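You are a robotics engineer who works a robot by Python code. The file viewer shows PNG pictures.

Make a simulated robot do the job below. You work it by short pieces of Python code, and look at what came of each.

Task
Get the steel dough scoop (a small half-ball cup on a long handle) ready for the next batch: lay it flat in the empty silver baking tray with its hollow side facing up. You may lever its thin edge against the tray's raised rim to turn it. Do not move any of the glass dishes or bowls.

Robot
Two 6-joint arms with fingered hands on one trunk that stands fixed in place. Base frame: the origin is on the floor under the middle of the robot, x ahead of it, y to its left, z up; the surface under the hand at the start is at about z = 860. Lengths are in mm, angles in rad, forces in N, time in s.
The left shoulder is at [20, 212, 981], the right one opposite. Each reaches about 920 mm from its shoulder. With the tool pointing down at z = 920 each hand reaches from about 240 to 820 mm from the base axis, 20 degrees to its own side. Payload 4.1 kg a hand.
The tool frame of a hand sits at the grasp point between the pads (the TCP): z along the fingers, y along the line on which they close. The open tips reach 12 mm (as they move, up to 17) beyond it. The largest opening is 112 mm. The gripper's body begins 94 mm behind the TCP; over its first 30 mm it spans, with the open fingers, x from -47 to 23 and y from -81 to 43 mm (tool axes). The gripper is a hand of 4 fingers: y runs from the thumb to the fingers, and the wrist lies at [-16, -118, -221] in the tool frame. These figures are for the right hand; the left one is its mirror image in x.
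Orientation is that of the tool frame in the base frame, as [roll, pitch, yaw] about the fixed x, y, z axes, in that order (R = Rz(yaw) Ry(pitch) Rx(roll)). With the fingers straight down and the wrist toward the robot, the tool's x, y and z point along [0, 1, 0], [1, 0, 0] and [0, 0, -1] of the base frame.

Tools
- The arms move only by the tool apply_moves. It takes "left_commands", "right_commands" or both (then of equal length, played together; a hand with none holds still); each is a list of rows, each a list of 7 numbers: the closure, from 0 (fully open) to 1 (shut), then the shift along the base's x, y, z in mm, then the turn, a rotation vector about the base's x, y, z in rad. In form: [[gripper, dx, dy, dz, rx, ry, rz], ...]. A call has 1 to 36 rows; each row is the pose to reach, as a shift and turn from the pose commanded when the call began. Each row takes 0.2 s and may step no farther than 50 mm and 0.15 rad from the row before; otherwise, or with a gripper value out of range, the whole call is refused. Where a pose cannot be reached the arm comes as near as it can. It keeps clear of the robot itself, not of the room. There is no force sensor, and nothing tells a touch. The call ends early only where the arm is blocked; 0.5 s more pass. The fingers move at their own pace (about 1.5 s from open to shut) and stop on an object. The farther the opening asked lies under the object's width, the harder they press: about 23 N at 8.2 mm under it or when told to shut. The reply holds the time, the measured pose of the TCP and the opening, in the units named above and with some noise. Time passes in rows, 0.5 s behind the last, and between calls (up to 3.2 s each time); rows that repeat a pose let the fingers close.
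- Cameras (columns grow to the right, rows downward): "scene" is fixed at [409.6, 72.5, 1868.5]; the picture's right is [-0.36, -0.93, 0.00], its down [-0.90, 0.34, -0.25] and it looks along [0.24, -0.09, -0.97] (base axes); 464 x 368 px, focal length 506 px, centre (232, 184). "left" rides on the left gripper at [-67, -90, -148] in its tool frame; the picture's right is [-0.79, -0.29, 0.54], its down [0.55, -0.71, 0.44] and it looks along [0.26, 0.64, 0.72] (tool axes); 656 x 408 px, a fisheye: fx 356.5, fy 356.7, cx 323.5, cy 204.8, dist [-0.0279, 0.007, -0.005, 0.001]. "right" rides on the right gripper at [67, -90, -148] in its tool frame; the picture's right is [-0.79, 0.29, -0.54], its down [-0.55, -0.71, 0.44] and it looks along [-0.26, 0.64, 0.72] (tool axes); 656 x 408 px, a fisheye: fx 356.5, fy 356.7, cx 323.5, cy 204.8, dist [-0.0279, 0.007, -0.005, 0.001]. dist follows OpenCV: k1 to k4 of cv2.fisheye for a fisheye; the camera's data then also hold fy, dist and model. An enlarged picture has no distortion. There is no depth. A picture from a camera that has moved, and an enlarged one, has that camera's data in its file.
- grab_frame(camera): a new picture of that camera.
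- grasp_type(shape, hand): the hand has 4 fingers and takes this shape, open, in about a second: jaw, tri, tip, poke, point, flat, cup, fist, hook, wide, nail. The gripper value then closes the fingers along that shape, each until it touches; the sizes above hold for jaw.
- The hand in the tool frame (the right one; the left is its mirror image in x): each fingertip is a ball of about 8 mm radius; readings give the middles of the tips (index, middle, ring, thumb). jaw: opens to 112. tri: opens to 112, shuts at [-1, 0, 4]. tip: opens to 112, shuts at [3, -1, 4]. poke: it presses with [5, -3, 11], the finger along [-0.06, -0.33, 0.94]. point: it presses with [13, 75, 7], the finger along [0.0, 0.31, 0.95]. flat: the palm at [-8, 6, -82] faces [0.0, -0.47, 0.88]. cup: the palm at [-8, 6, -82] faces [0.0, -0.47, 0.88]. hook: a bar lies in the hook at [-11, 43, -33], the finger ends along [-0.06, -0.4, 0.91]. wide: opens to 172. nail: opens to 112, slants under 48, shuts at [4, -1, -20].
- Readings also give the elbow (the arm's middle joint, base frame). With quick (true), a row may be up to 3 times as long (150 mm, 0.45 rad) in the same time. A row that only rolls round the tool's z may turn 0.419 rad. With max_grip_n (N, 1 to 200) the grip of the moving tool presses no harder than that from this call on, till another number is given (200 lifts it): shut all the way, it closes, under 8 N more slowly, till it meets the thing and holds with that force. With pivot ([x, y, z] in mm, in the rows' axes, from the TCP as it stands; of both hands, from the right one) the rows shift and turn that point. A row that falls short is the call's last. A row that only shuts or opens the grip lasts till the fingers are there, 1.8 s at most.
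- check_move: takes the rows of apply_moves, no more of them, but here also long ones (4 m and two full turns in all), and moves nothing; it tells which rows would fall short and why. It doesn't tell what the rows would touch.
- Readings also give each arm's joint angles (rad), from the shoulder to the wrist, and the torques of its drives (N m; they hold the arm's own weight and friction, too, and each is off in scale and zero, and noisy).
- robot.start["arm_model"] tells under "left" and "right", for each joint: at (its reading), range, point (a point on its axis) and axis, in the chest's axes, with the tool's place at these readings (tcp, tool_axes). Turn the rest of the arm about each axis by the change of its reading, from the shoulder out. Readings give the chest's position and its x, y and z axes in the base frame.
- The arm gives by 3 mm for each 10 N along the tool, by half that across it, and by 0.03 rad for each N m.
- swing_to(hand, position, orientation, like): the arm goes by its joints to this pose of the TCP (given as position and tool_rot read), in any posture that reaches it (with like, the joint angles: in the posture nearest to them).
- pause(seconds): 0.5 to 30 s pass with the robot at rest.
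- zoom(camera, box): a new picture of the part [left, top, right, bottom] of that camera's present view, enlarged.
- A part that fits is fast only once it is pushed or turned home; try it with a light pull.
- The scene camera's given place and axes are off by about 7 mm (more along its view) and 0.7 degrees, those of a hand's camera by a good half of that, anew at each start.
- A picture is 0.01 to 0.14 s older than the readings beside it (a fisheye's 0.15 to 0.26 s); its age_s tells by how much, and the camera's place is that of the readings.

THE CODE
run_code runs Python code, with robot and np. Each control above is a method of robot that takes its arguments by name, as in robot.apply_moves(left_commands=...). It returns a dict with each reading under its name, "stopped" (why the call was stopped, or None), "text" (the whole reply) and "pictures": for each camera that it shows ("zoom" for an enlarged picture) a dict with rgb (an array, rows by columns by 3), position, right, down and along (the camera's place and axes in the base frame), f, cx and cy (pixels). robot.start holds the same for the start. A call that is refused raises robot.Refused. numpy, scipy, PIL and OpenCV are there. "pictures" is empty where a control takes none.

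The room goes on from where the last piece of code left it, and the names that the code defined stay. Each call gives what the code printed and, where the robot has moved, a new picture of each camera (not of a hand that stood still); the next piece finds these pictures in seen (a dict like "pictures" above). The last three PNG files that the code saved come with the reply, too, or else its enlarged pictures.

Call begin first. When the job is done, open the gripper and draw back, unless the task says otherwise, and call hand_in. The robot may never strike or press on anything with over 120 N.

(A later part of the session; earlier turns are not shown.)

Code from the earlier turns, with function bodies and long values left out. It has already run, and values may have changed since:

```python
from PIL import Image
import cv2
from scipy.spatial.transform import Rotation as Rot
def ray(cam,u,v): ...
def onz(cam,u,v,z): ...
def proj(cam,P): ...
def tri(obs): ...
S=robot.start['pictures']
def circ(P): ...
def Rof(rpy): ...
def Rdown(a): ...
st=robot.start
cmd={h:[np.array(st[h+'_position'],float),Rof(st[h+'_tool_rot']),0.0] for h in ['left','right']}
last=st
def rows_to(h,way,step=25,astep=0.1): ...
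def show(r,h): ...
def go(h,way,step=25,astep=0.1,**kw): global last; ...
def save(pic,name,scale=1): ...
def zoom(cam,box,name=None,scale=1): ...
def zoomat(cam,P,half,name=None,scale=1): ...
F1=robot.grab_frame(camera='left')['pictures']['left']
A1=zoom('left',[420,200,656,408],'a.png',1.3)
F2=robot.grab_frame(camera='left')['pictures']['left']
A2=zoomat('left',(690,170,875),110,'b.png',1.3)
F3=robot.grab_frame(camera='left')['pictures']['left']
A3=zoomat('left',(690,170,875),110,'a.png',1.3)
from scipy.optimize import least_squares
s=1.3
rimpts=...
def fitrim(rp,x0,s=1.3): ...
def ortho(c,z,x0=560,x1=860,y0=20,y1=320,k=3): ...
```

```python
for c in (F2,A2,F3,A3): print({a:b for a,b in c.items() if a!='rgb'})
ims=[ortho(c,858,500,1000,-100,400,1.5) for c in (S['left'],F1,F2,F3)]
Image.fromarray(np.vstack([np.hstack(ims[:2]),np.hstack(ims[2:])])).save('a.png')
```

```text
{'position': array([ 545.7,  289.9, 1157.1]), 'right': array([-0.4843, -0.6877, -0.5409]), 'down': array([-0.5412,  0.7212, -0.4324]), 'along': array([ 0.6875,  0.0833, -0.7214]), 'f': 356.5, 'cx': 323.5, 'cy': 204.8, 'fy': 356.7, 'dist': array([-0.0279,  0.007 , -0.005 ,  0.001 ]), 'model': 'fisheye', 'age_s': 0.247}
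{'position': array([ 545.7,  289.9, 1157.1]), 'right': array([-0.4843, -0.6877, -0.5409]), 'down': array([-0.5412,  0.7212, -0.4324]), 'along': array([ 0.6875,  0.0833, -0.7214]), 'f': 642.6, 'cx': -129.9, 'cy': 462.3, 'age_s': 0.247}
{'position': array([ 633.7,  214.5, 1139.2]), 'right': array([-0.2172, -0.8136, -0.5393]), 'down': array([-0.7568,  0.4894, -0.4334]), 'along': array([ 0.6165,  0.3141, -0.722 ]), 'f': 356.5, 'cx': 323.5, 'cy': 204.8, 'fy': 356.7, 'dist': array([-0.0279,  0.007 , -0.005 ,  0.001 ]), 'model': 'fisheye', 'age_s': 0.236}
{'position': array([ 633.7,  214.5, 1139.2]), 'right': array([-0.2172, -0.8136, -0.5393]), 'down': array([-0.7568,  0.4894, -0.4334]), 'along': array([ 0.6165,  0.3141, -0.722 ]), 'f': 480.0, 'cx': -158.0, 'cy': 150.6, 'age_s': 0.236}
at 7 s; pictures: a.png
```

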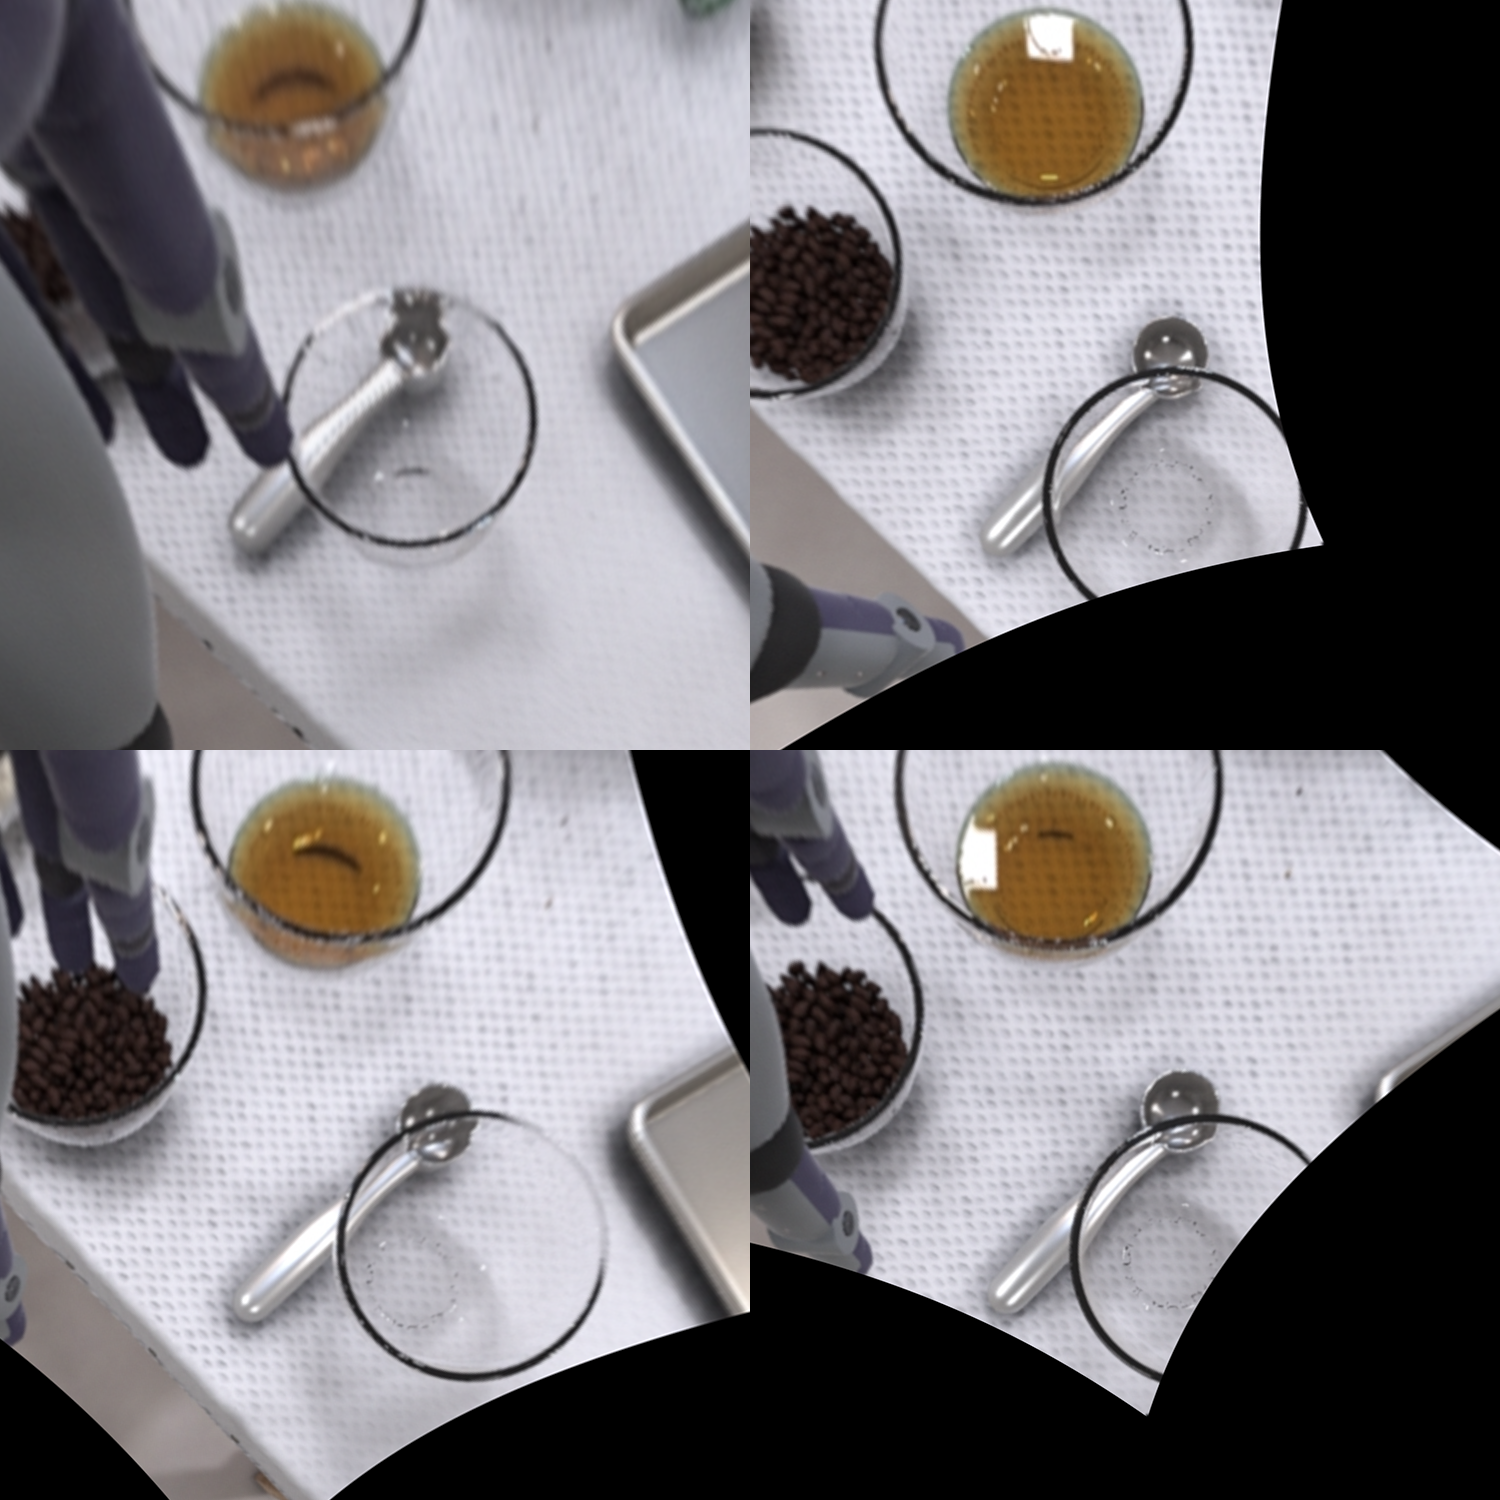

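```python
r=robot.pause(seconds=2);show(r,'left')
F3b=robot.grab_frame(camera='left')['pictures']['left']
print(F3b['position'],F3b['along'],F3['position'],F3['along'])
g=lambda c:cv2.cvtColor(c['rgb'],cv2.COLOR_RGB2GRAY).astype(np.float32)
print(cv2.phaseCorrelate(g(F3)[:200,400:],g(F3b)[:200,400:]))
r=go('left',[((650,330,1010),Rdown(-15),0)])
r=robot.pause(seconds=2);show(r,'left')
F2b=robot.grab_frame(camera='left')['pictures']['left']
print(F2b['position'],F2b['along'],F2['position'],F2['along'])
print(cv2.phaseCorrelate(g(F2)[:300,400:],g(F2b)[:300,400:]))
```

```text
t 8.6 stopped None left [717.0, 288.5, 990.8] [-3.141, -0.002, 1.658] w 111.7 err [ 2.  -1.5  0.8]
  tips [[-11.5, 62.4, 3.7], [11.3, 64.3, 3.8], [34.0, 64.2, 0.9], [-0.5, -64.5, 2.1]] tq [-7.18, -20.45, 0.28, -7.13, -1.04, -0.91, 0.06]
[ 633.8  213.7 1138.8] [ 0.6179  0.3141 -0.7208] [ 633.7  214.5 1139.2] [ 0.6165  0.3141 -0.722 ]
((3.046284718323335, 2.6988541626843983), 0.5393054512143135)
t 10.0 stopped None left [650.4, 329.7, 1010.6] [3.14, 0.0, 1.306] w 111.7 err [ 0.4 -0.3  0.6]
  tips [[-11.5, 62.4, 3.7], [11.3, 64.3, 3.8], [34.0, 64.2, 0.9], [-0.5, -64.5, 2.1]] tq [-6.0, -18.66, 0.18, -6.72, -0.58, -0.93, 0.11]
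t 12.0 stopped None left [650.4, 329.7, 1010.5] [3.14, 0.0, 1.308] w 111.7 err [ 0.4 -0.3  0.5]
  tips [[-11.5, 62.4, 3.7], [11.3, 64.3, 3.8], [34.0, 64.2, 0.9], [-0.5, -64.5, 2.1]] tq [-6.28, -18.66, 0.35, -6.93, -0.62, -0.85, 0.06]
[ 546.7  289.2 1156.7] [ 0.6894  0.0798 -0.72  ] [ 545.7  289.9 1157.1] [ 0.6875  0.0833 -0.7214]
((-1.4338471376789244, 3.4130050568259094), 0.030758092800776165)
at 12 s; pictures: scene, left
```

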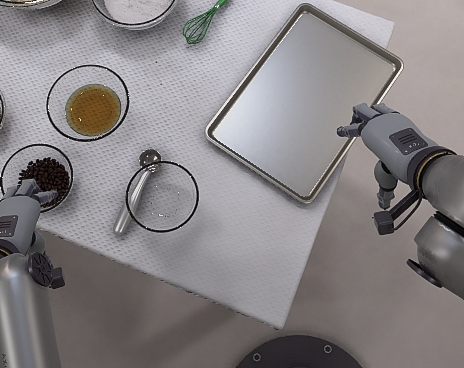

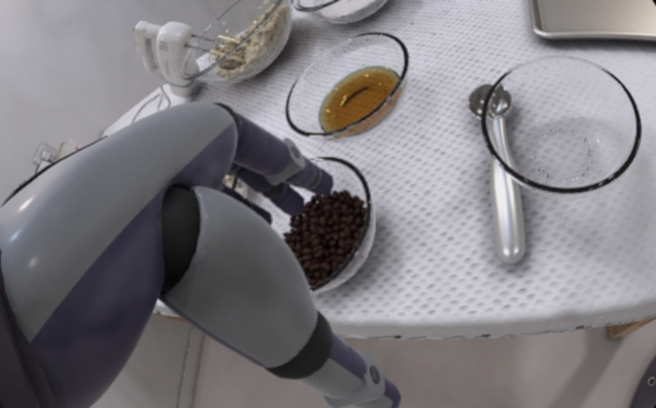

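```python
def snap(cam='left',t=1.0):
    global last
    last=robot.pause(seconds=t)
    return robot.grab_frame(camera=cam)['pictures'][cam]
F2=F2b
A2=zoomat('left',(690,170,875),110,'a.png',1.3)
r=go('left',[((650,260,1020),Rdown(25),0)])
F4=snap();A4=zoomat('left',(690,170,875),110,'b.png',1.3)
r=go('left',[((590,190,1000),Rdown(48),0)])
F5=snap();A5=zoomat('left',(690,170,875),130,'c.png',1.3)
```

```text
t 13.7 stopped None left [649.9, 259.8, 1020.3] [3.14, 0.004, 2.014] w 111.7 err [-0.1 -0.2  0.3]
  tips [[-11.5, 62.4, 3.7], [11.3, 64.3, 3.8], [34.0, 64.2, 0.9], [-0.5, -64.5, 2.1]] tq [-6.12, -17.02, 0.35, -7.32, -1.17, -0.42, 0.02]
t 16.1 stopped None left [591.4, 189.2, 1001.3] [3.137, -0.001, 2.409] w 111.7 err [ 1.4 -0.8  1.3]
  tips [[-11.5, 62.4, 3.7], [11.3, 64.3, 3.8], [34.0, 64.2, 0.9], [-0.5, -64.5, 2.1]] tq [-5.64, -15.48, 0.35, -6.76, -1.36, 0.2, -0.02]
at 17 s; pictures: scene, left, a.png, b.png, c.png
```

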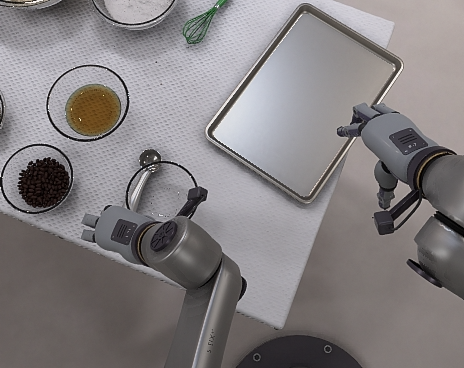

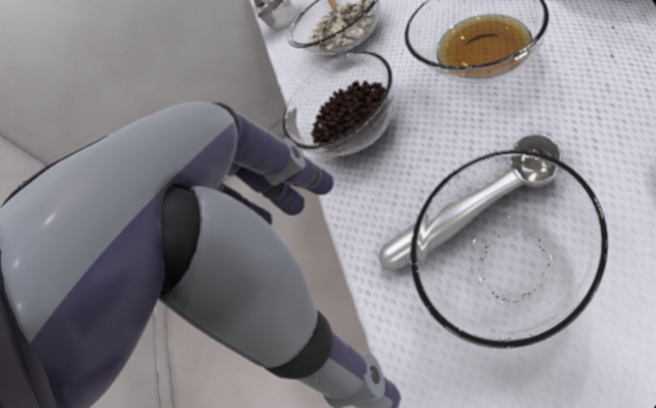

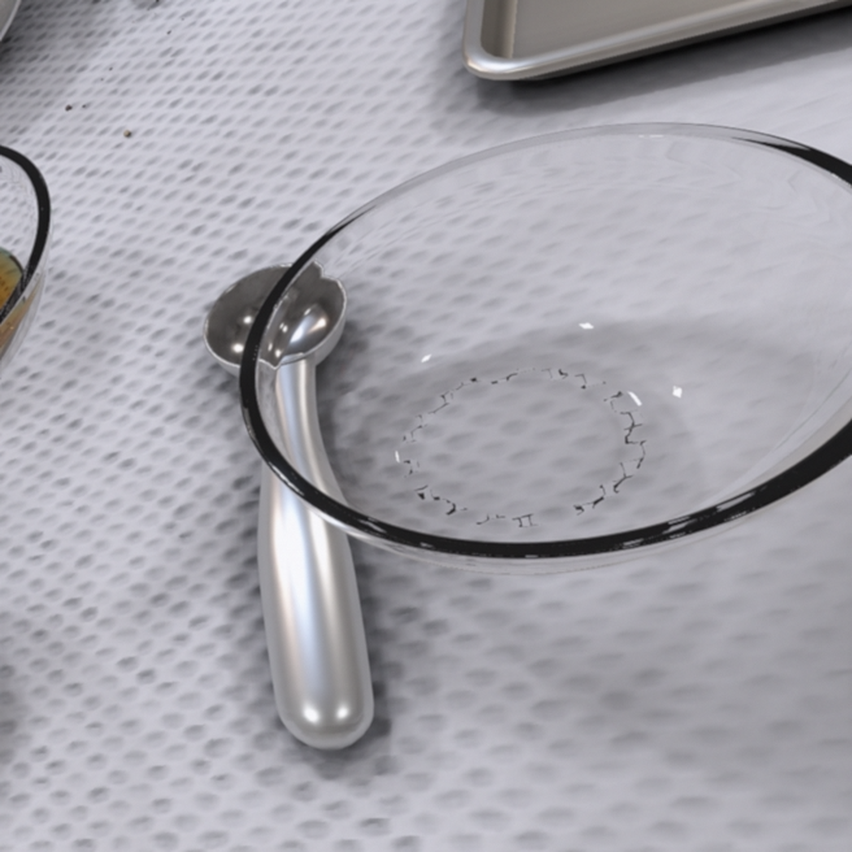

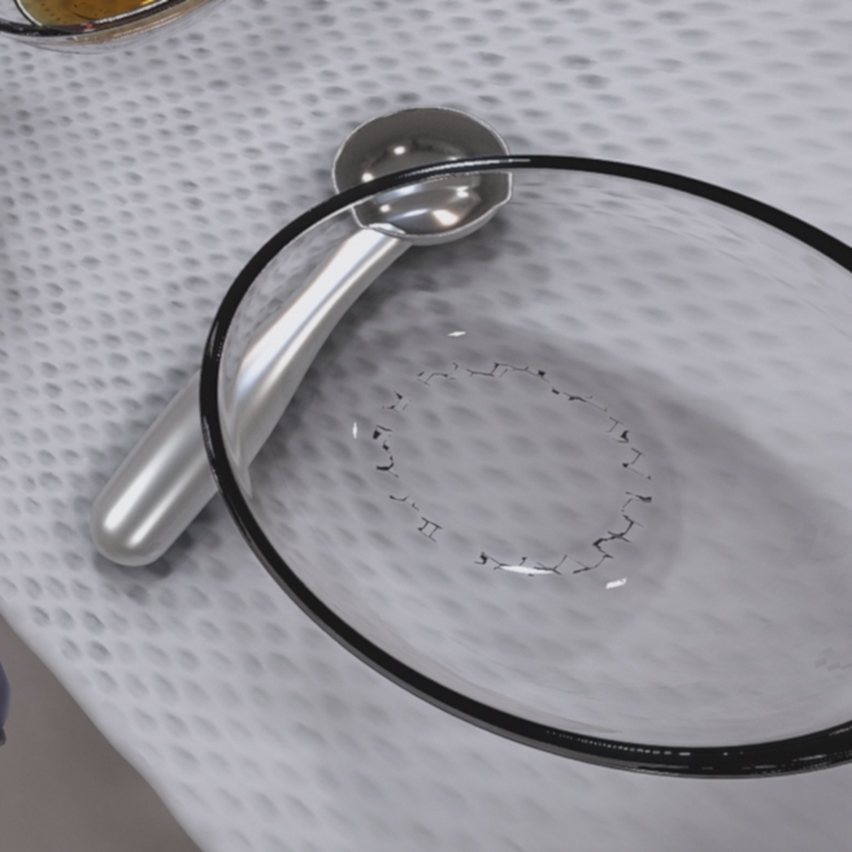

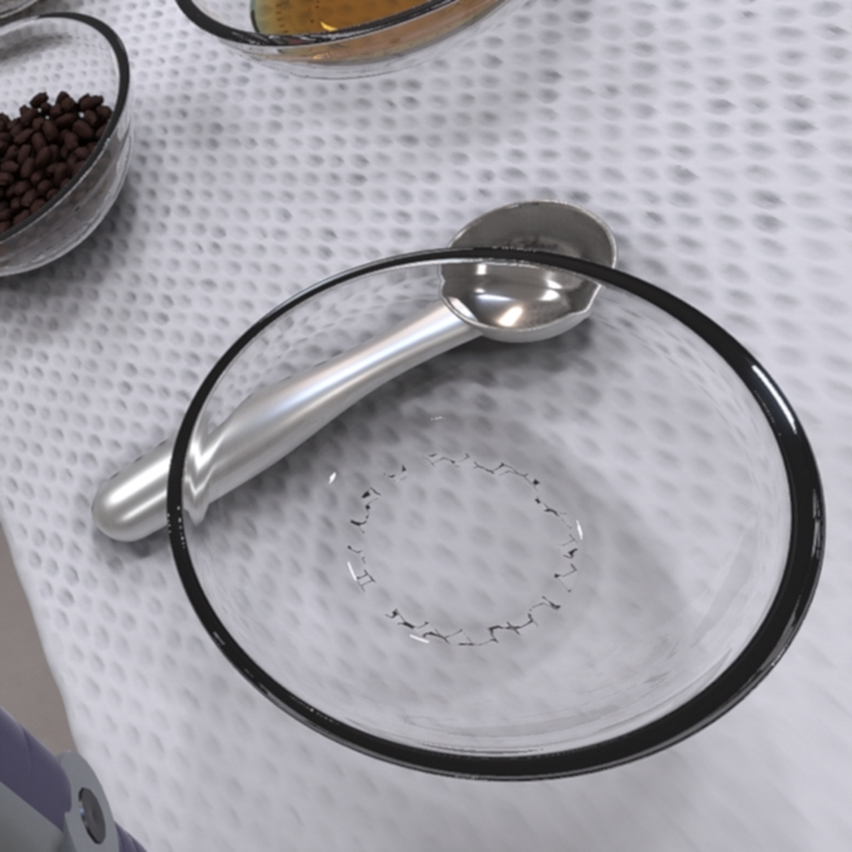

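```python
rimpts=[(A2,[(248,400),(275,295),(350,218),(500,147),(660,128),(800,153),(290,478),(400,536),(550,550),(700,518),(830,450)]),
(A4,[(209,400),(245,280),(350,196),(530,161),(700,188),(830,248),(250,535),(400,672),(560,741),(710,760),(830,745)]),
(A5,[(176,500),(210,380),(320,286),(480,253),(650,292),(770,400),(806,540),(750,680),(530,767),(380,745),(240,658)])]
print(fitrim(rimpts,[660,122,914,71]))
print('butt ball centre',tri([(A2,324/s,706/s),(A4,132/s,527/s),(A5,128/s,508/s)]))
print('II mark',tri([(A2,524/s,520/s),(A4,429/s,528/s),(A5,364/s,578/s)]))
views=[F2,F3b,F4,F5]
def hp(im):
    i=cv2.cvtColor(im,cv2.COLOR_RGB2GRAY).astype(np.float32);return i-cv2.GaussianBlur(i,(0,0),8)
def matches(a,b,zt,centres,h=22,sr=12,k=2):
    out=[]
    for cx,cy in centres:
        ok=True
        for c in (a,b):
            uv=proj(c,[(cx+i*h,cy+j*h,zt) for i in(-1,1) for j in (-1,1)]);H,W=c['rgb'].shape[:2]
            if (uv<0).any() or (uv[:,0]>W).any() or (uv[:,1]>H).any(): ok=False
        if not ok: continue
        T=hp(ortho(a,zt,cx-h,cx+h,cy-h,cy+h,k));I=hp(ortho(b,zt,cx-h-sr,cx+h+sr,cy-h-sr,cy+h+sr,k))
        m=cv2.matchTemplate(I,T,cv2.TM_CCOEFF_NORMED);_,mx,_,(j,i)=cv2.minMaxLoc(m)
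        dx=-(i/k-sr);dy=-(j/k-sr)
        out.append((cx,cy,dx,dy,round(mx,2)))
    return out
cs=[(700,250),(740,220),(770,190),(800,160),(810,110),(820,70),(770,50),(870,60),(680,290),(790,230)]
MM={}
for i in range(4):
    for j in range(i+1,4):
        MM[i,j]=matches(views[i],views[j],857,cs);print(i,j,MM[i,j])
```

```text
(array([658.3, 122.8, 917.2,  70.1]), array([-3.3, -4.4, -3.1, -0.4,  0.6,  2. , -1.2,  1.1,  2.7,  3.1,  3.6,
       -0.8, -0.6,  0. ,  0.6,  0.8,  0.4,  0. , -0.9, -0.7, -0.7, -0.5,
       -0.6,  2.1,  3.5,  2.8,  2.2,  0.4, -0.8, -0.4, -2.5, -3.1, -1.9]))
butt ball centre (array([637.9, 229. , 866.5]), [3.4, 0.8, 3.3])
II mark (array([638.8, 144.3, 860.3]), [3.6, 0.8, 3.0])
0 1 [(700, 250, 0.5, -0.0, 0.95), (740, 220, 0.5, -0.0, 0.95), (770, 190, 0.5, -0.0, 0.94), (800, 160, 1.0, -0.0, 0.94), (810, 110, 1.0, -0.0, 0.84), (820, 70, 0.5, -0.5, 0.94), (770, 50, 10.0, 2.0, 0.39), (870, 60, 0.5, -0.5, 0.94), (680, 290, 0.5, 0.5, 0.94), (790, 230, 1.0, -0.0, 0.95)]
0 2 [(700, 250, 4.5, -0.0, 0.96), (740, 220, 4.5, 0.5, 0.95), (770, 190, 4.5, 0.5, 0.95), (800, 160, 4.5, 0.5, 0.94), (810, 110, 5.0, 1.0, 0.82), (820, 70, 4.5, 1.0, 0.94), (770, 50, 5.0, 1.0, 0.3), (870, 60, 4.5, 1.0, 0.94), (680, 290, 4.5, -0.0, 0.95), (790, 230, 4.5, 0.5, 0.96)]
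0 3 [(700, 250, 7.5, 2.5, 0.87), (740, 220, 7.0, 11.0, 0.37), (770, 190, 7.5, 11.5, 0.49), (800, 160, 7.5, 2.0, 0.85), (810, 110, 7.5, 2.0, 0.77), (820, 70, 7.0, 1.5, 0.93), (770, 50, -11.0, -11.5, 0.37), (870, 60, 7.5, 1.5, 0.93), (680, 290, 7.0, 2.0, 0.94), (790, 230, 7.5, 2.0, 0.95)]
1 2 [(700, 250, 4.0, -0.0, 0.96), (740, 220, 4.0, 0.5, 0.96), (770, 190, 4.0, 0.5, 0.96), (800, 160, 4.0, 1.0, 0.95), (810, 110, 4.0, 1.0, 0.94), (820, 70, 4.0, 1.0, 0.97), (770, 50, 4.0, 1.0, 0.79), (870, 60, 4.0, 1.5, 0.97), (680, 290, 4.0, -0.0, 0.95), (790, 230, 3.5, 0.5, 0.96)]
1 3 [(700, 250, 6.5, 2.0, 0.87), (740, 220, 6.0, 11.0, 0.38), (770, 190, 6.5, 11.5, 0.47), (800, 160, 6.5, 2.0, 0.86), (810, 110, 6.5, 2.0, 0.86), (820, 70, 6.5, 2.0, 0.97), (770, 50, 6.5, 2.0, 0.78), (870, 60, 6.5, 2.0, 0.97), (680, 290, 6.5, 2.0, 0.94), (790, 230, 6.5, 2.0, 0.96)]
2 3 [(700, 250, 11.5, 3.5, 0.81), (740, 220, 11.5, 12.0, 0.53), (770, 190, 11.5, 12.0, 0.67), (800, 160, 3.0, 1.5, 0.79), (810, 110, 12.0, 12.0, 0.79), (820, 70, 2.5, 1.0, 0.97), (770, 50, 2.0, 11.0, 0.85), (870, 60, 2.5, 1.0, 0.97), (680, 290, 2.5, 2.0, 0.96), (790, 230, 2.5, 1.5, 0.96)]
at 17 s; pictures: none, as the robot has not moved
```

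```python
def corr(c,x):
    M=np.c_[c['right'],c['down'],c['along']];M2=M@Rot.from_rotvec(x[3:6]).as_matrix()
    d=dict(c);d['position']=np.array(c['position'])+M@x[:3];d['right'],d['down'],d['along']=M2.T;return d
obs=[]
for (i,j),L in MM.items():
    for cx,cy,dx,dy,m in L:
        if m>0.86: obs.append((i,j,proj(views[i],(cx,cy,857))[0],proj(views[j],(cx+dx,cy+dy,857))[0]))
def res(x):
    V=[corr(c,x) for c in views]
    e=[(onz(V[i],*a,x[6])-onz(V[j],*b,x[6]))[:2] for i,j,a,b in obs]
    return np.r_[np.ravel(e)/0.8,x[:3]/4,x[3:6]/0.007]
o=least_squares(res,np.r_[np.zeros(6),857.],x_scale=[1,1,1,.002,.002,.002,1]);XC=o.x
print(XC.round(4),np.std(o.fun[:-6])*0.8,np.sqrt(np.diag(np.linalg.inv(o.jac.T@o.jac))).round(4))
C=lambda c:corr(c,XC)
print(fitrim([(C(c),p) for c,p in rimpts],[660,122,914,71]))
print('butt ball centre',tri([(C(A2),324/s,706/s),(C(A4),132/s,527/s),(C(A5),128/s,508/s)]))
print('II mark',tri([(C(A2),524/s,520/s),(C(A4),429/s,528/s),(C(A5),364/s,578/s)]))
# fingertips overlay
def tips(r,h='left'):
    return np.array(r[h+'_position'])+Rof(r[h+'_tool_rot']).apply(np.array(r[h+'_fingertips']))
im=cv2.resize(F5['rgb'],None,fx=2,fy=2,interpolation=cv2.INTER_CUBIC)
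for c,col in((F5,(255,0,0)),(C(F5),(0,255,0))):
    for P in tips(last):
        u,v=proj(c,P)[0];rad=8/np.linalg.norm(P-c['position'])*356*2
        cv2.circle(im,(int(u*2),int(v*2)),int(rad),col,1)
Image.fromarray(im).save('b.png')
Image.fromarray(np.hstack([ortho(C(c),868,k=2) for c in (A2,A4,A5)])).save('a.png')
```

```text
[-6.640100e+00  1.255300e+00  4.165700e+00 -2.100000e-03  1.100000e-03
 -5.000000e-04  8.609247e+02] 0.5377971603813353 [2.3130e+00 1.7957e+00 2.9041e+00 1.9000e-03 2.2000e-03 2.4000e-03
 4.0594e+00]
(array([657.7, 130.1, 920.3,  69.3]), array([-0.1, -0.3,  0.5,  1.3,  0.2, -0.2,  0.4,  0.6,  0.4, -0.5, -0.7,
       -0.1, -0.1,  0. ,  0.1,  0.1, -0.4,  0.8, -0.4, -0.4, -0.7, -0.7,
       -0.4,  0.1, -0. , -0.9, -0.6, -0.8, -0.3,  1.6,  0.8,  0.3,  0.6]))
butt ball centre (array([637.7, 235.4, 869.6]), [0.6, 0.4, 0.4])
II mark (array([638.8, 151.6, 862.7]), [0.4, 0.3, 0.6])
at 17 s; pictures: b.png, a.png
```

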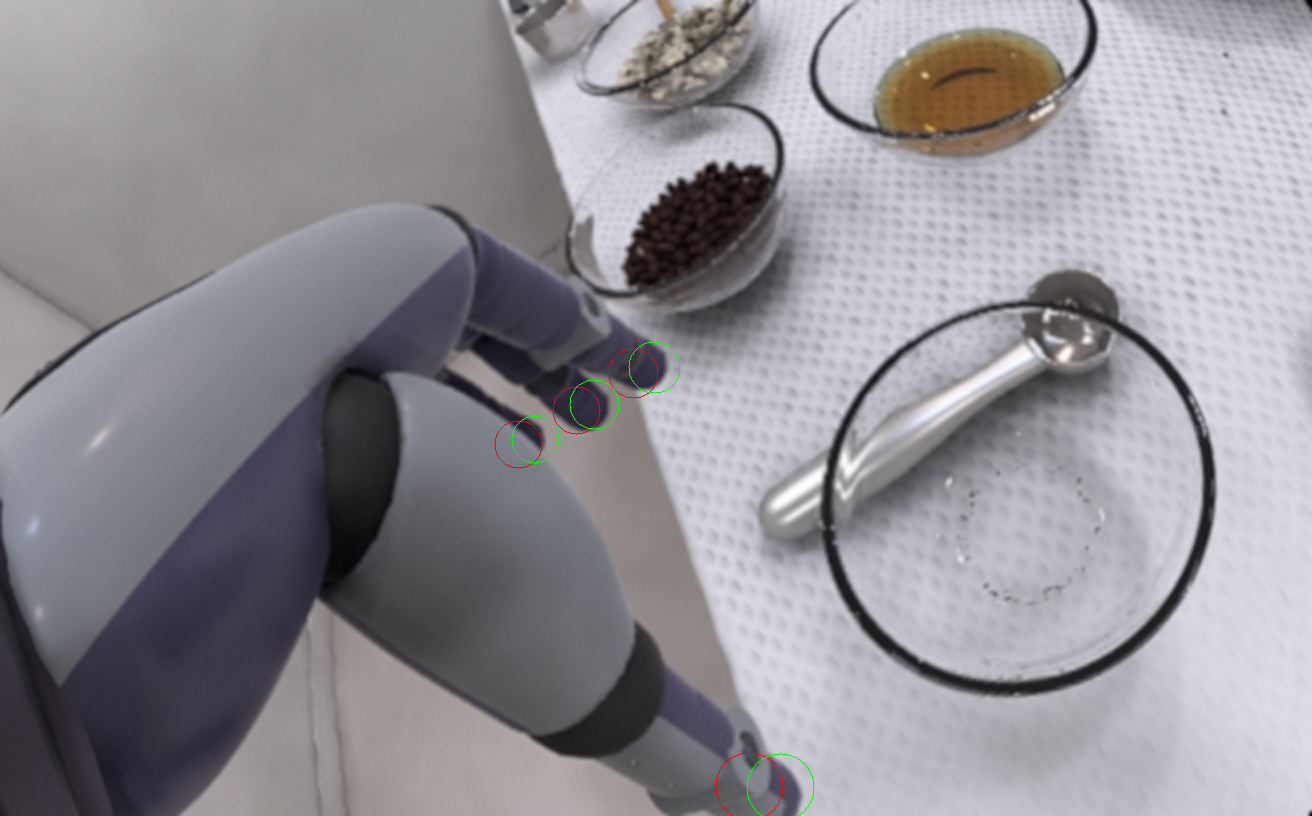

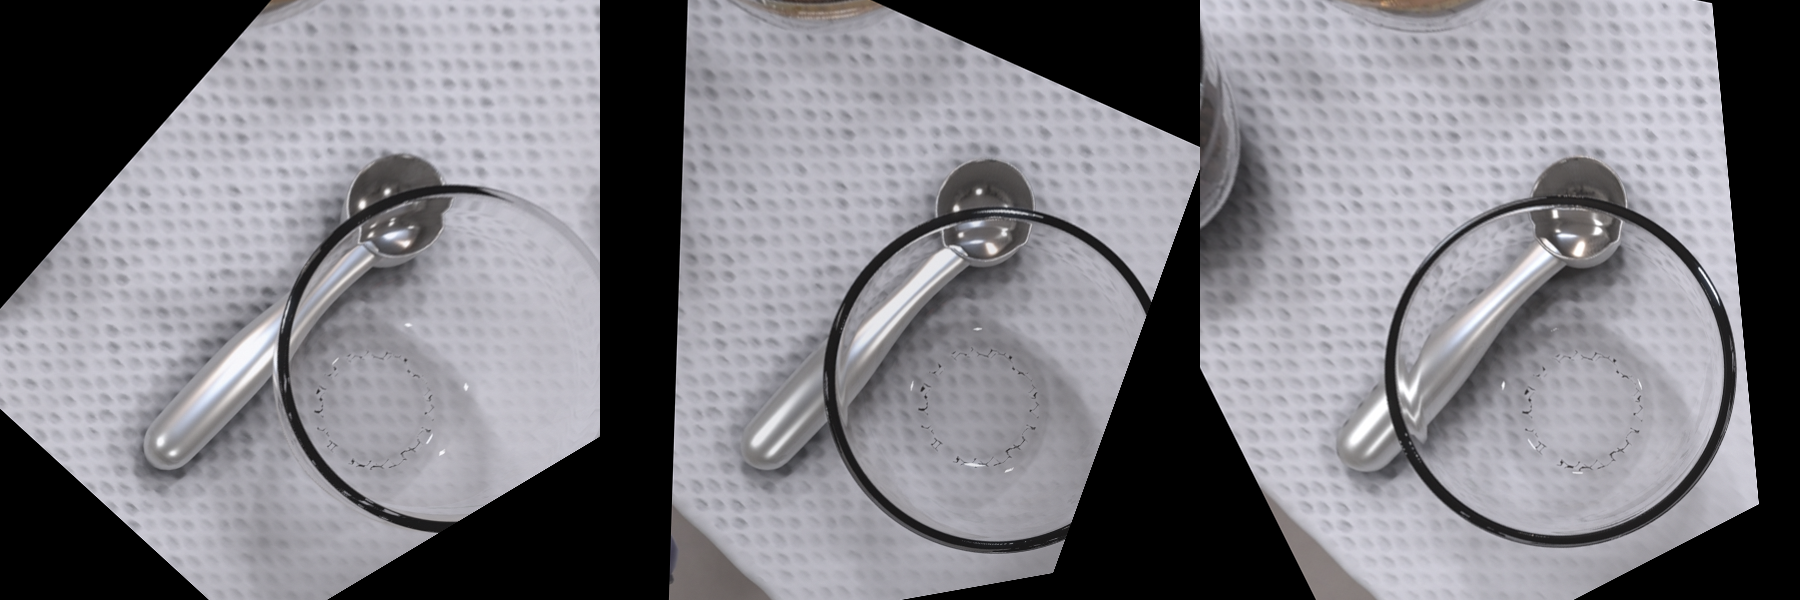

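```python
TP=tips(last);r5=last
def res2(x):
    uv=proj(corr(F5,x),TP[[0,1,3]])-np.array([(642,364),(584,406),(767,790)])/2
    return np.r_[res(x),uv[0]/1,uv[1]/1,uv[2]/[2,5]]
o=least_squares(res2,XC,x_scale=[1,1,1,.002,.002,.002,1]);XC=o.x
print(XC.round(4),np.std(o.fun[:-12])*0.8,o.fun[-6:].round(1),np.sqrt(np.diag(np.linalg.inv(o.jac.T@o.jac))).round(4))
RIM=fitrim([(C(c),p) for c,p in rimpts],[660,122,914,71])[0];print(RIM)
print('butt ball centre',tri([(C(A2),324/s,706/s),(C(A4),132/s,527/s),(C(A5),128/s,508/s)]))
chp=[(C(F5),[(568,245),(600,165),(720,103),(775,135),(770,190),(700,270),(630,296)]),(C(F3b),[(690,375),(745,425),(766,500),(745,580),(700,640)])]
print('choc',fitrim(chp,[780,335,918,70],2))
Image.fromarray(np.hstack([ortho(C(c),870,600,800,90,290,k=4) for c in (A2,A4)])).save('a.png')
r=robot.grasp_type(shape='tri',hand='left');show(r,'left')
for g_ in (0.5,0.65):
    r=go('left',[(None,None,g_)]);r=robot.pause(seconds=1);show(r,'left')
Z1=zoomat('right',(590,190,1040),70,'b.png',1.3)
```

```text
[-2.782000e+00  1.845800e+00  6.752300e+00 -3.500000e-03 -3.000000e-03
  3.400000e-03  8.568316e+02] 0.575582304793475 [ 1.  -0.   0.5 -2.   0.6  0.1] [0.5931 0.5577 0.7403 0.0018 0.0018 0.0021 0.9186]
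[658.  129.8 915.6  69.2]
butt ball centre (array([637.9, 235.2, 865.8]), [0.3, 0.4, 0.3])
choc (array([782.9, 347.7, 916.9,  70.7]), array([-2.3,  2.2, -0.6, -1.5, -0.5,  1.9,  1.1,  0.5, -0.2,  1.2, -0.1,
       -1.9]))
t 18.0 stopped None left [591.6, 189.4, 1001.5] [3.139, -0.002, 2.41] w 111.8 err [ 1.6 -0.6  1.5]
  tips [[-11.5, 62.4, 3.7], [11.3, 64.3, 3.8], [27.3, -18.7, -40.0], [-0.5, -64.5, 2.1]] tq [-5.85, -15.7, 0.32, -6.36, -1.39, 0.13, 0.05]
t 19.9 stopped None left [591.6, 189.4, 1001.4] [3.139, -0.002, 2.41] w 53.1 err [ 1.6 -0.6  1.4]
  tips [[-9.0, 33.6, 5.3], [10.9, 34.6, 3.6], [27.3, -22.5, -45.1], [0.3, -35.7, 3.1]] tq [-5.73, -15.78, 0.27, -6.38, -1.38, 0.12, 0.09]
t 20.9 stopped None left [591.6, 189.4, 1001.4] [3.139, -0.002, 2.41] w 54.0 err [ 1.6 -0.6  1.4]
  tips [[-9.8, 35.2, 5.1], [11.2, 36.2, 4.1], [27.0, -20.9, -46.3], [-0.3, -36.7, 3.1]] tq [-5.7, -15.71, 0.4, -6.39, -1.37, 0.12, 0.06]
t 22.2 stopped None left [591.6, 189.4, 1001.4] [3.139, -0.002, 2.41] w 38.3 err [ 1.6 -0.6  1.4]
  tips [[-7.1, 27.0, 3.9], [11.0, 27.2, 4.8], [27.4, -22.8, -45.0], [-0.3, -27.1, 3.5]] tq [-5.5, -15.57, 0.42, -6.43, -1.36, 0.11, 0.06]
t 23.2 stopped None left [591.6, 189.4, 1001.4] [3.139, -0.002, 2.41] w 38.4 err [ 1.6 -0.6  1.4]
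  tips [[-9.3, 26.9, 3.4], [11.7, 27.1, 4.1], [27.4, -22.8, -45.0], [0.3, -28.7, 2.8]] tq [-5.63, -15.99, 0.2, -6.52, -1.41, 0.13, 0.07]
at 23 s; pictures: scene, left, a.png, b.png
```

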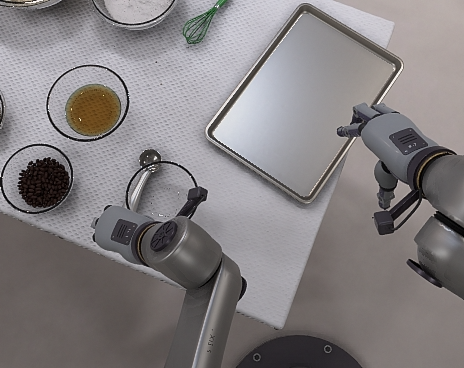

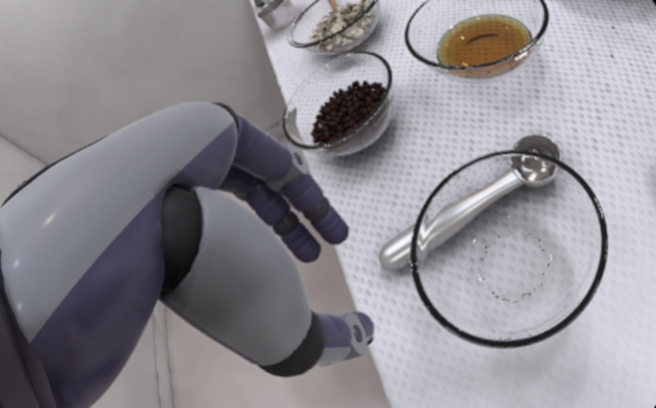

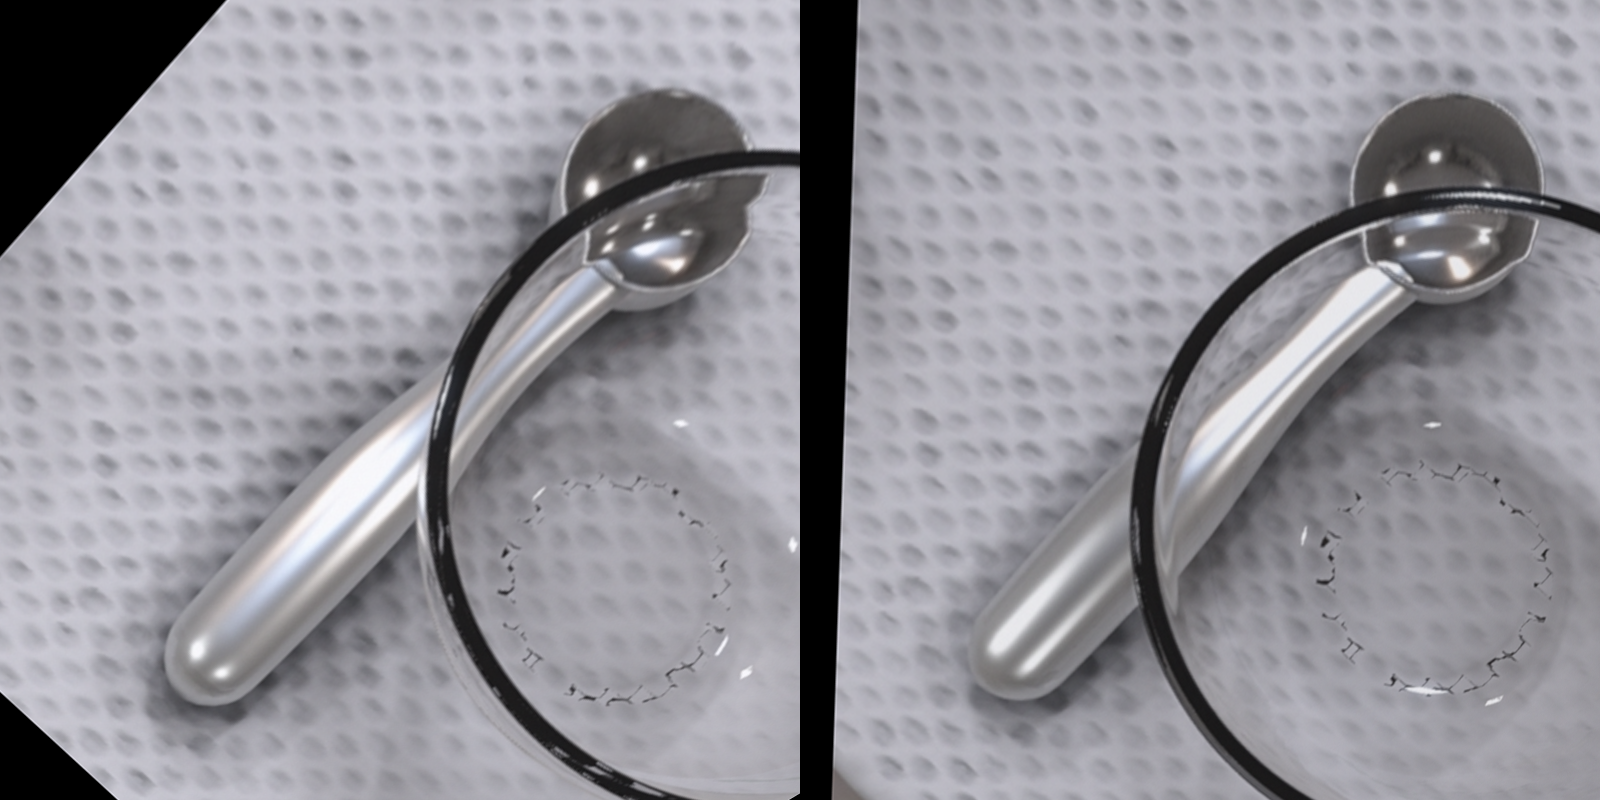

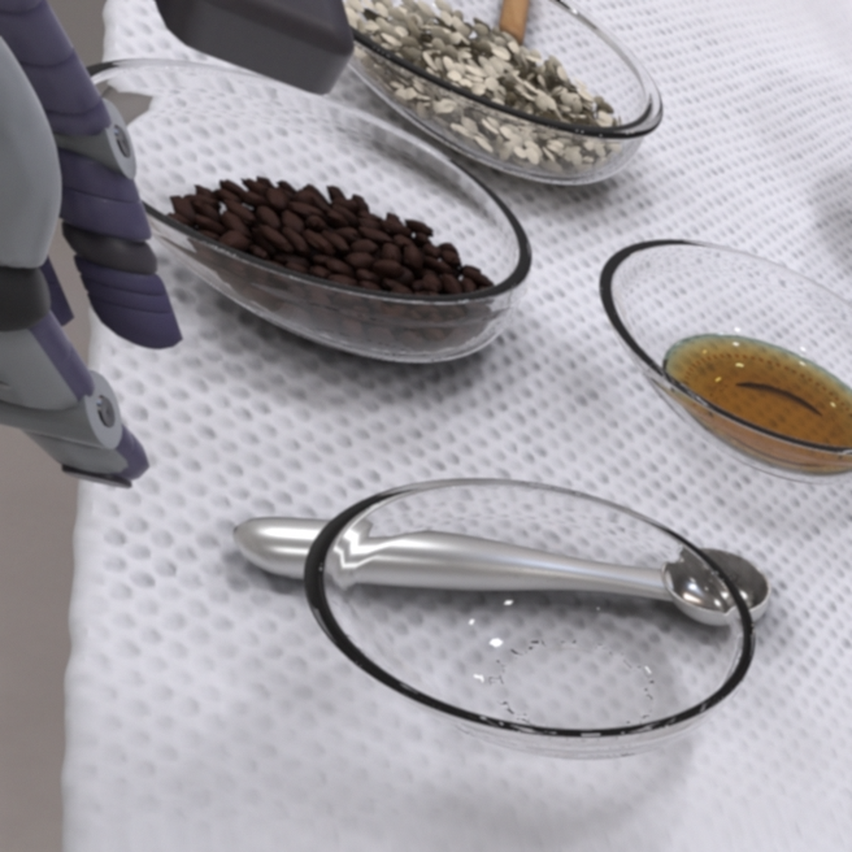

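```python
def lookpose(campos,target,px=(150,200),spin=0):
    c=S['right'];R0=Rof(st['right_tool_rot']);_,d0=ray(c,*px)
    d=np.array(target,float)-campos;d/=np.linalg.norm(d)
    ax=np.cross(d0,d);ang=np.arctan2(np.linalg.norm(ax),d0@d)
    R=Rot.from_rotvec(d*spin)*Rot.from_rotvec(ax/np.linalg.norm(ax)*ang)*R0
    return np.array(campos)-R.apply([67,-90,-148]),R
for cp in [(400,-150,1080),(450,-200,1080)]:
  for spin in (-0.4,0,0.4):
    P,R=lookpose(cp,(590,190,1030),spin=spin)
    p0,R0,_=cmd['right']
    c=robot.check_move(right_commands=[[0,*(P-p0),*(R*R0.inv()).as_rotvec()]])
    print(cp,spin,P.round(),R.as_matrix().T.round(2).tolist(),(P+R.apply([-16,-118,-221])).round(),c['text'][:200])
```

```text
(400, -150, 1080) -0.4 [ 556.  -58. 1039.] [[-0.71, 0.62, 0.34], [0.61, 0.28, 0.74], [0.37, 0.73, -0.58]] [ 415. -263. 1073.] every row is in reach
right fingertips at the last pose, as now bent (base frame): [[587.0, -30.0, 1087.0], [604.0, -44.0, 1080.0], [619.0, -61.0, 1074.0], [518.0, -74.0, 989.0]]
(400, -150, 1080) 0 [ 541.  -54. 1005.] [[-0.5, 0.55, 0.67], [0.84, 0.12, 0.53], [0.21, 0.82, -0.52]] [ 402. -259. 1048.] every row is in reach
right fingertips at the last pose, as now bent (base frame): [[588.0, -37.0, 1044.0], [600.0, -49.0, 1029.0], [611.0, -65.0, 1016.0], [487.0, -60.0, 969.0]]
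(400, -150, 1080) 0.4 [515. -44. 980.] [[-0.2, 0.42, 0.88], [0.97, -0.0, 0.22], [0.09, 0.91, -0.41]] [ 383. -251. 1030.] every row is in reach
right fingertips at the last pose, as now bent (base frame): [[574.0, -35.0, 1002.0], [580.0, -45.0, 982.0], [584.0, -58.0, 963.0], [453.0, -42.0, 964.0]]
(450, -200, 1080) -0.4 [ 586.  -84. 1030.] [[-0.75, 0.49, 0.44], [0.63, 0.34, 0.7], [0.19, 0.8, -0.56]] [ 480. -309. 1065.] every row is in reach
right fingertips at the last pose, as now bent (base frame): [[617.0, -53.0, 1076.0], [635.0, -64.0, 1067.0], [651.0, -79.0, 1059.0], [545.0, -103.0, 983.0]]
(450, -200, 1080) 0 [567. -81. 998.] [[-0.5, 0.44, 0.74], [0.86, 0.22, 0.45], [0.03, 0.87, -0.49]] [ 465. -306. 1041.] every row is in reach
right fingertips at the last pose, as now bent (base frame): [[615.0, -58.0, 1033.0], [627.0, -68.0, 1016.0], [639.0, -81.0, 1001.0], [511.0, -93.0, 967.0]]
(450, -200, 1080) 0.4 [537. -73. 976.] [[-0.17, 0.34, 0.92], [0.98, 0.14, 0.13], [-0.08, 0.93, -0.36]] [ 442. -300. 1026.] every row is in reach
right fingertips at the last pose, as now bent (base frame): [[597.0, -56.0, 993.0], [601.0, -64.0, 972.0], [606.0, -76.0, 952.0], [474.0, -80.0, 966.0]]
at 23 s; pictures: scene
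```

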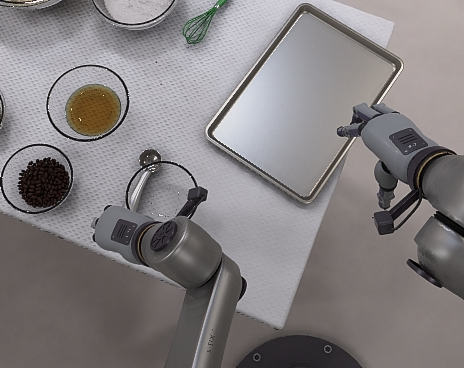

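```python
P,R=lookpose((420,-140,1070),(590,190,1010),spin=-0.4);print(P)
r=go('right',[(P,R,0)])
r=robot.grasp_type(shape='tip',hand='left');cmd['left'][2]=0
r=go('left',[(None,None,0.6)]);r=robot.pause(seconds=1.5);show(r,'left')
def grid(c,r,plane,name,scale=1.5):
    im=cv2.resize(c['rgb'],None,fx=scale,fy=scale,interpolation=cv2.INTER_CUBIC)
    p=np.array(r['left_position']);R=Rof(r['left_tool_rot'])
    f=lambda a,z:tuple((proj(c,p+R.apply([a,0,z] if plane=='x' else [0,a,z]))[0]*scale).astype(int).tolist())
    for a in range(-80,81,20):
        cv2.line(im,f(a,20),f(a,-140),(255,0,0) if a==0 else (0,200,0),1);cv2.putText(im,str(a),f(a,27),0,0.5,(255,0,0),1)
    for z_ in range(20,-141,-20):
        cv2.line(im,f(-80,z_),f(80,z_),(255,0,0) if z_==0 else (0,200,0),1);cv2.putText(im,str(z_),f(85,z_),0,0.5,(255,0,0),1)
    for T in tips(r): cv2.circle(im,tuple((proj(c,T)[0]*scale).astype(int).tolist()),3,(255,255,0),-1)
    Image.fromarray(im).save(name)
Z=zoomat('right',cmd['left'][0]+[0,0,50],110);grid(Z,r,'x','a.png')
r=go('left',[(None,Rdown(-28),None)]);r=robot.pause(seconds=1.5)
Z=zoomat('right',cmd['left'][0]+[0,0,50],110);grid(Z,r,'y','b.png')
```

```text
[ 571.45588517  -44.20835215 1021.23448915]
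t 26.2 stopped None right [572.4, -44.0, 1021.2] [2.271, -0.371, 2.435] w 111.8 err [ 0.9  0.2 -0. ]
  tips [[11.7, 63.3, 3.5], [-11.0, 64.0, 4.0], [-33.8, 64.5, -0.4], [-0.4, -63.6, 1.9]] tq [-7.75, -17.11, 0.06, -5.54, 1.46, 1.68, 0.06]
t 29.1 stopped None left [591.5, 189.3, 1001.5] [3.139, -0.002, 2.41] w 44.2 err [ 1.5 -0.7  1.5]
  tips [[-8.7, 28.8, 5.2], [10.8, -16.2, -35.2], [27.4, -22.8, -45.0], [-0.1, -31.2, 3.7]] tq [-5.65, -15.69, 0.24, -6.36, -1.38, 0.12, 0.08]
t 30.6 stopped None left [591.5, 189.3, 1001.5] [3.139, -0.002, 2.41] w 44.1 err [ 1.5 -0.7  1.5]
  tips [[-8.7, 28.8, 5.2], [10.8, -16.2, -35.2], [26.7, -20.5, -44.8], [-0.1, -31.2, 3.7]] tq [-5.56, -15.59, 0.21, -6.39, -1.39, 0.15, 0.07]
t 33.8 stopped None left [590.6, 190.8, 1000.3] [-3.141, -0.002, 1.085] w 44.2 err [0.6 0.8 0.3]
  tips [[-8.7, 28.8, 5.2], [10.8, -16.2, -35.2], [26.7, -20.5, -44.8], [-0.1, -31.2, 3.7]] tq [-5.22, -14.8, 0.37, -6.95, -0.59, -0.78, 0.02]
at 35 s; pictures: scene, right, left, a.png, b.png
```

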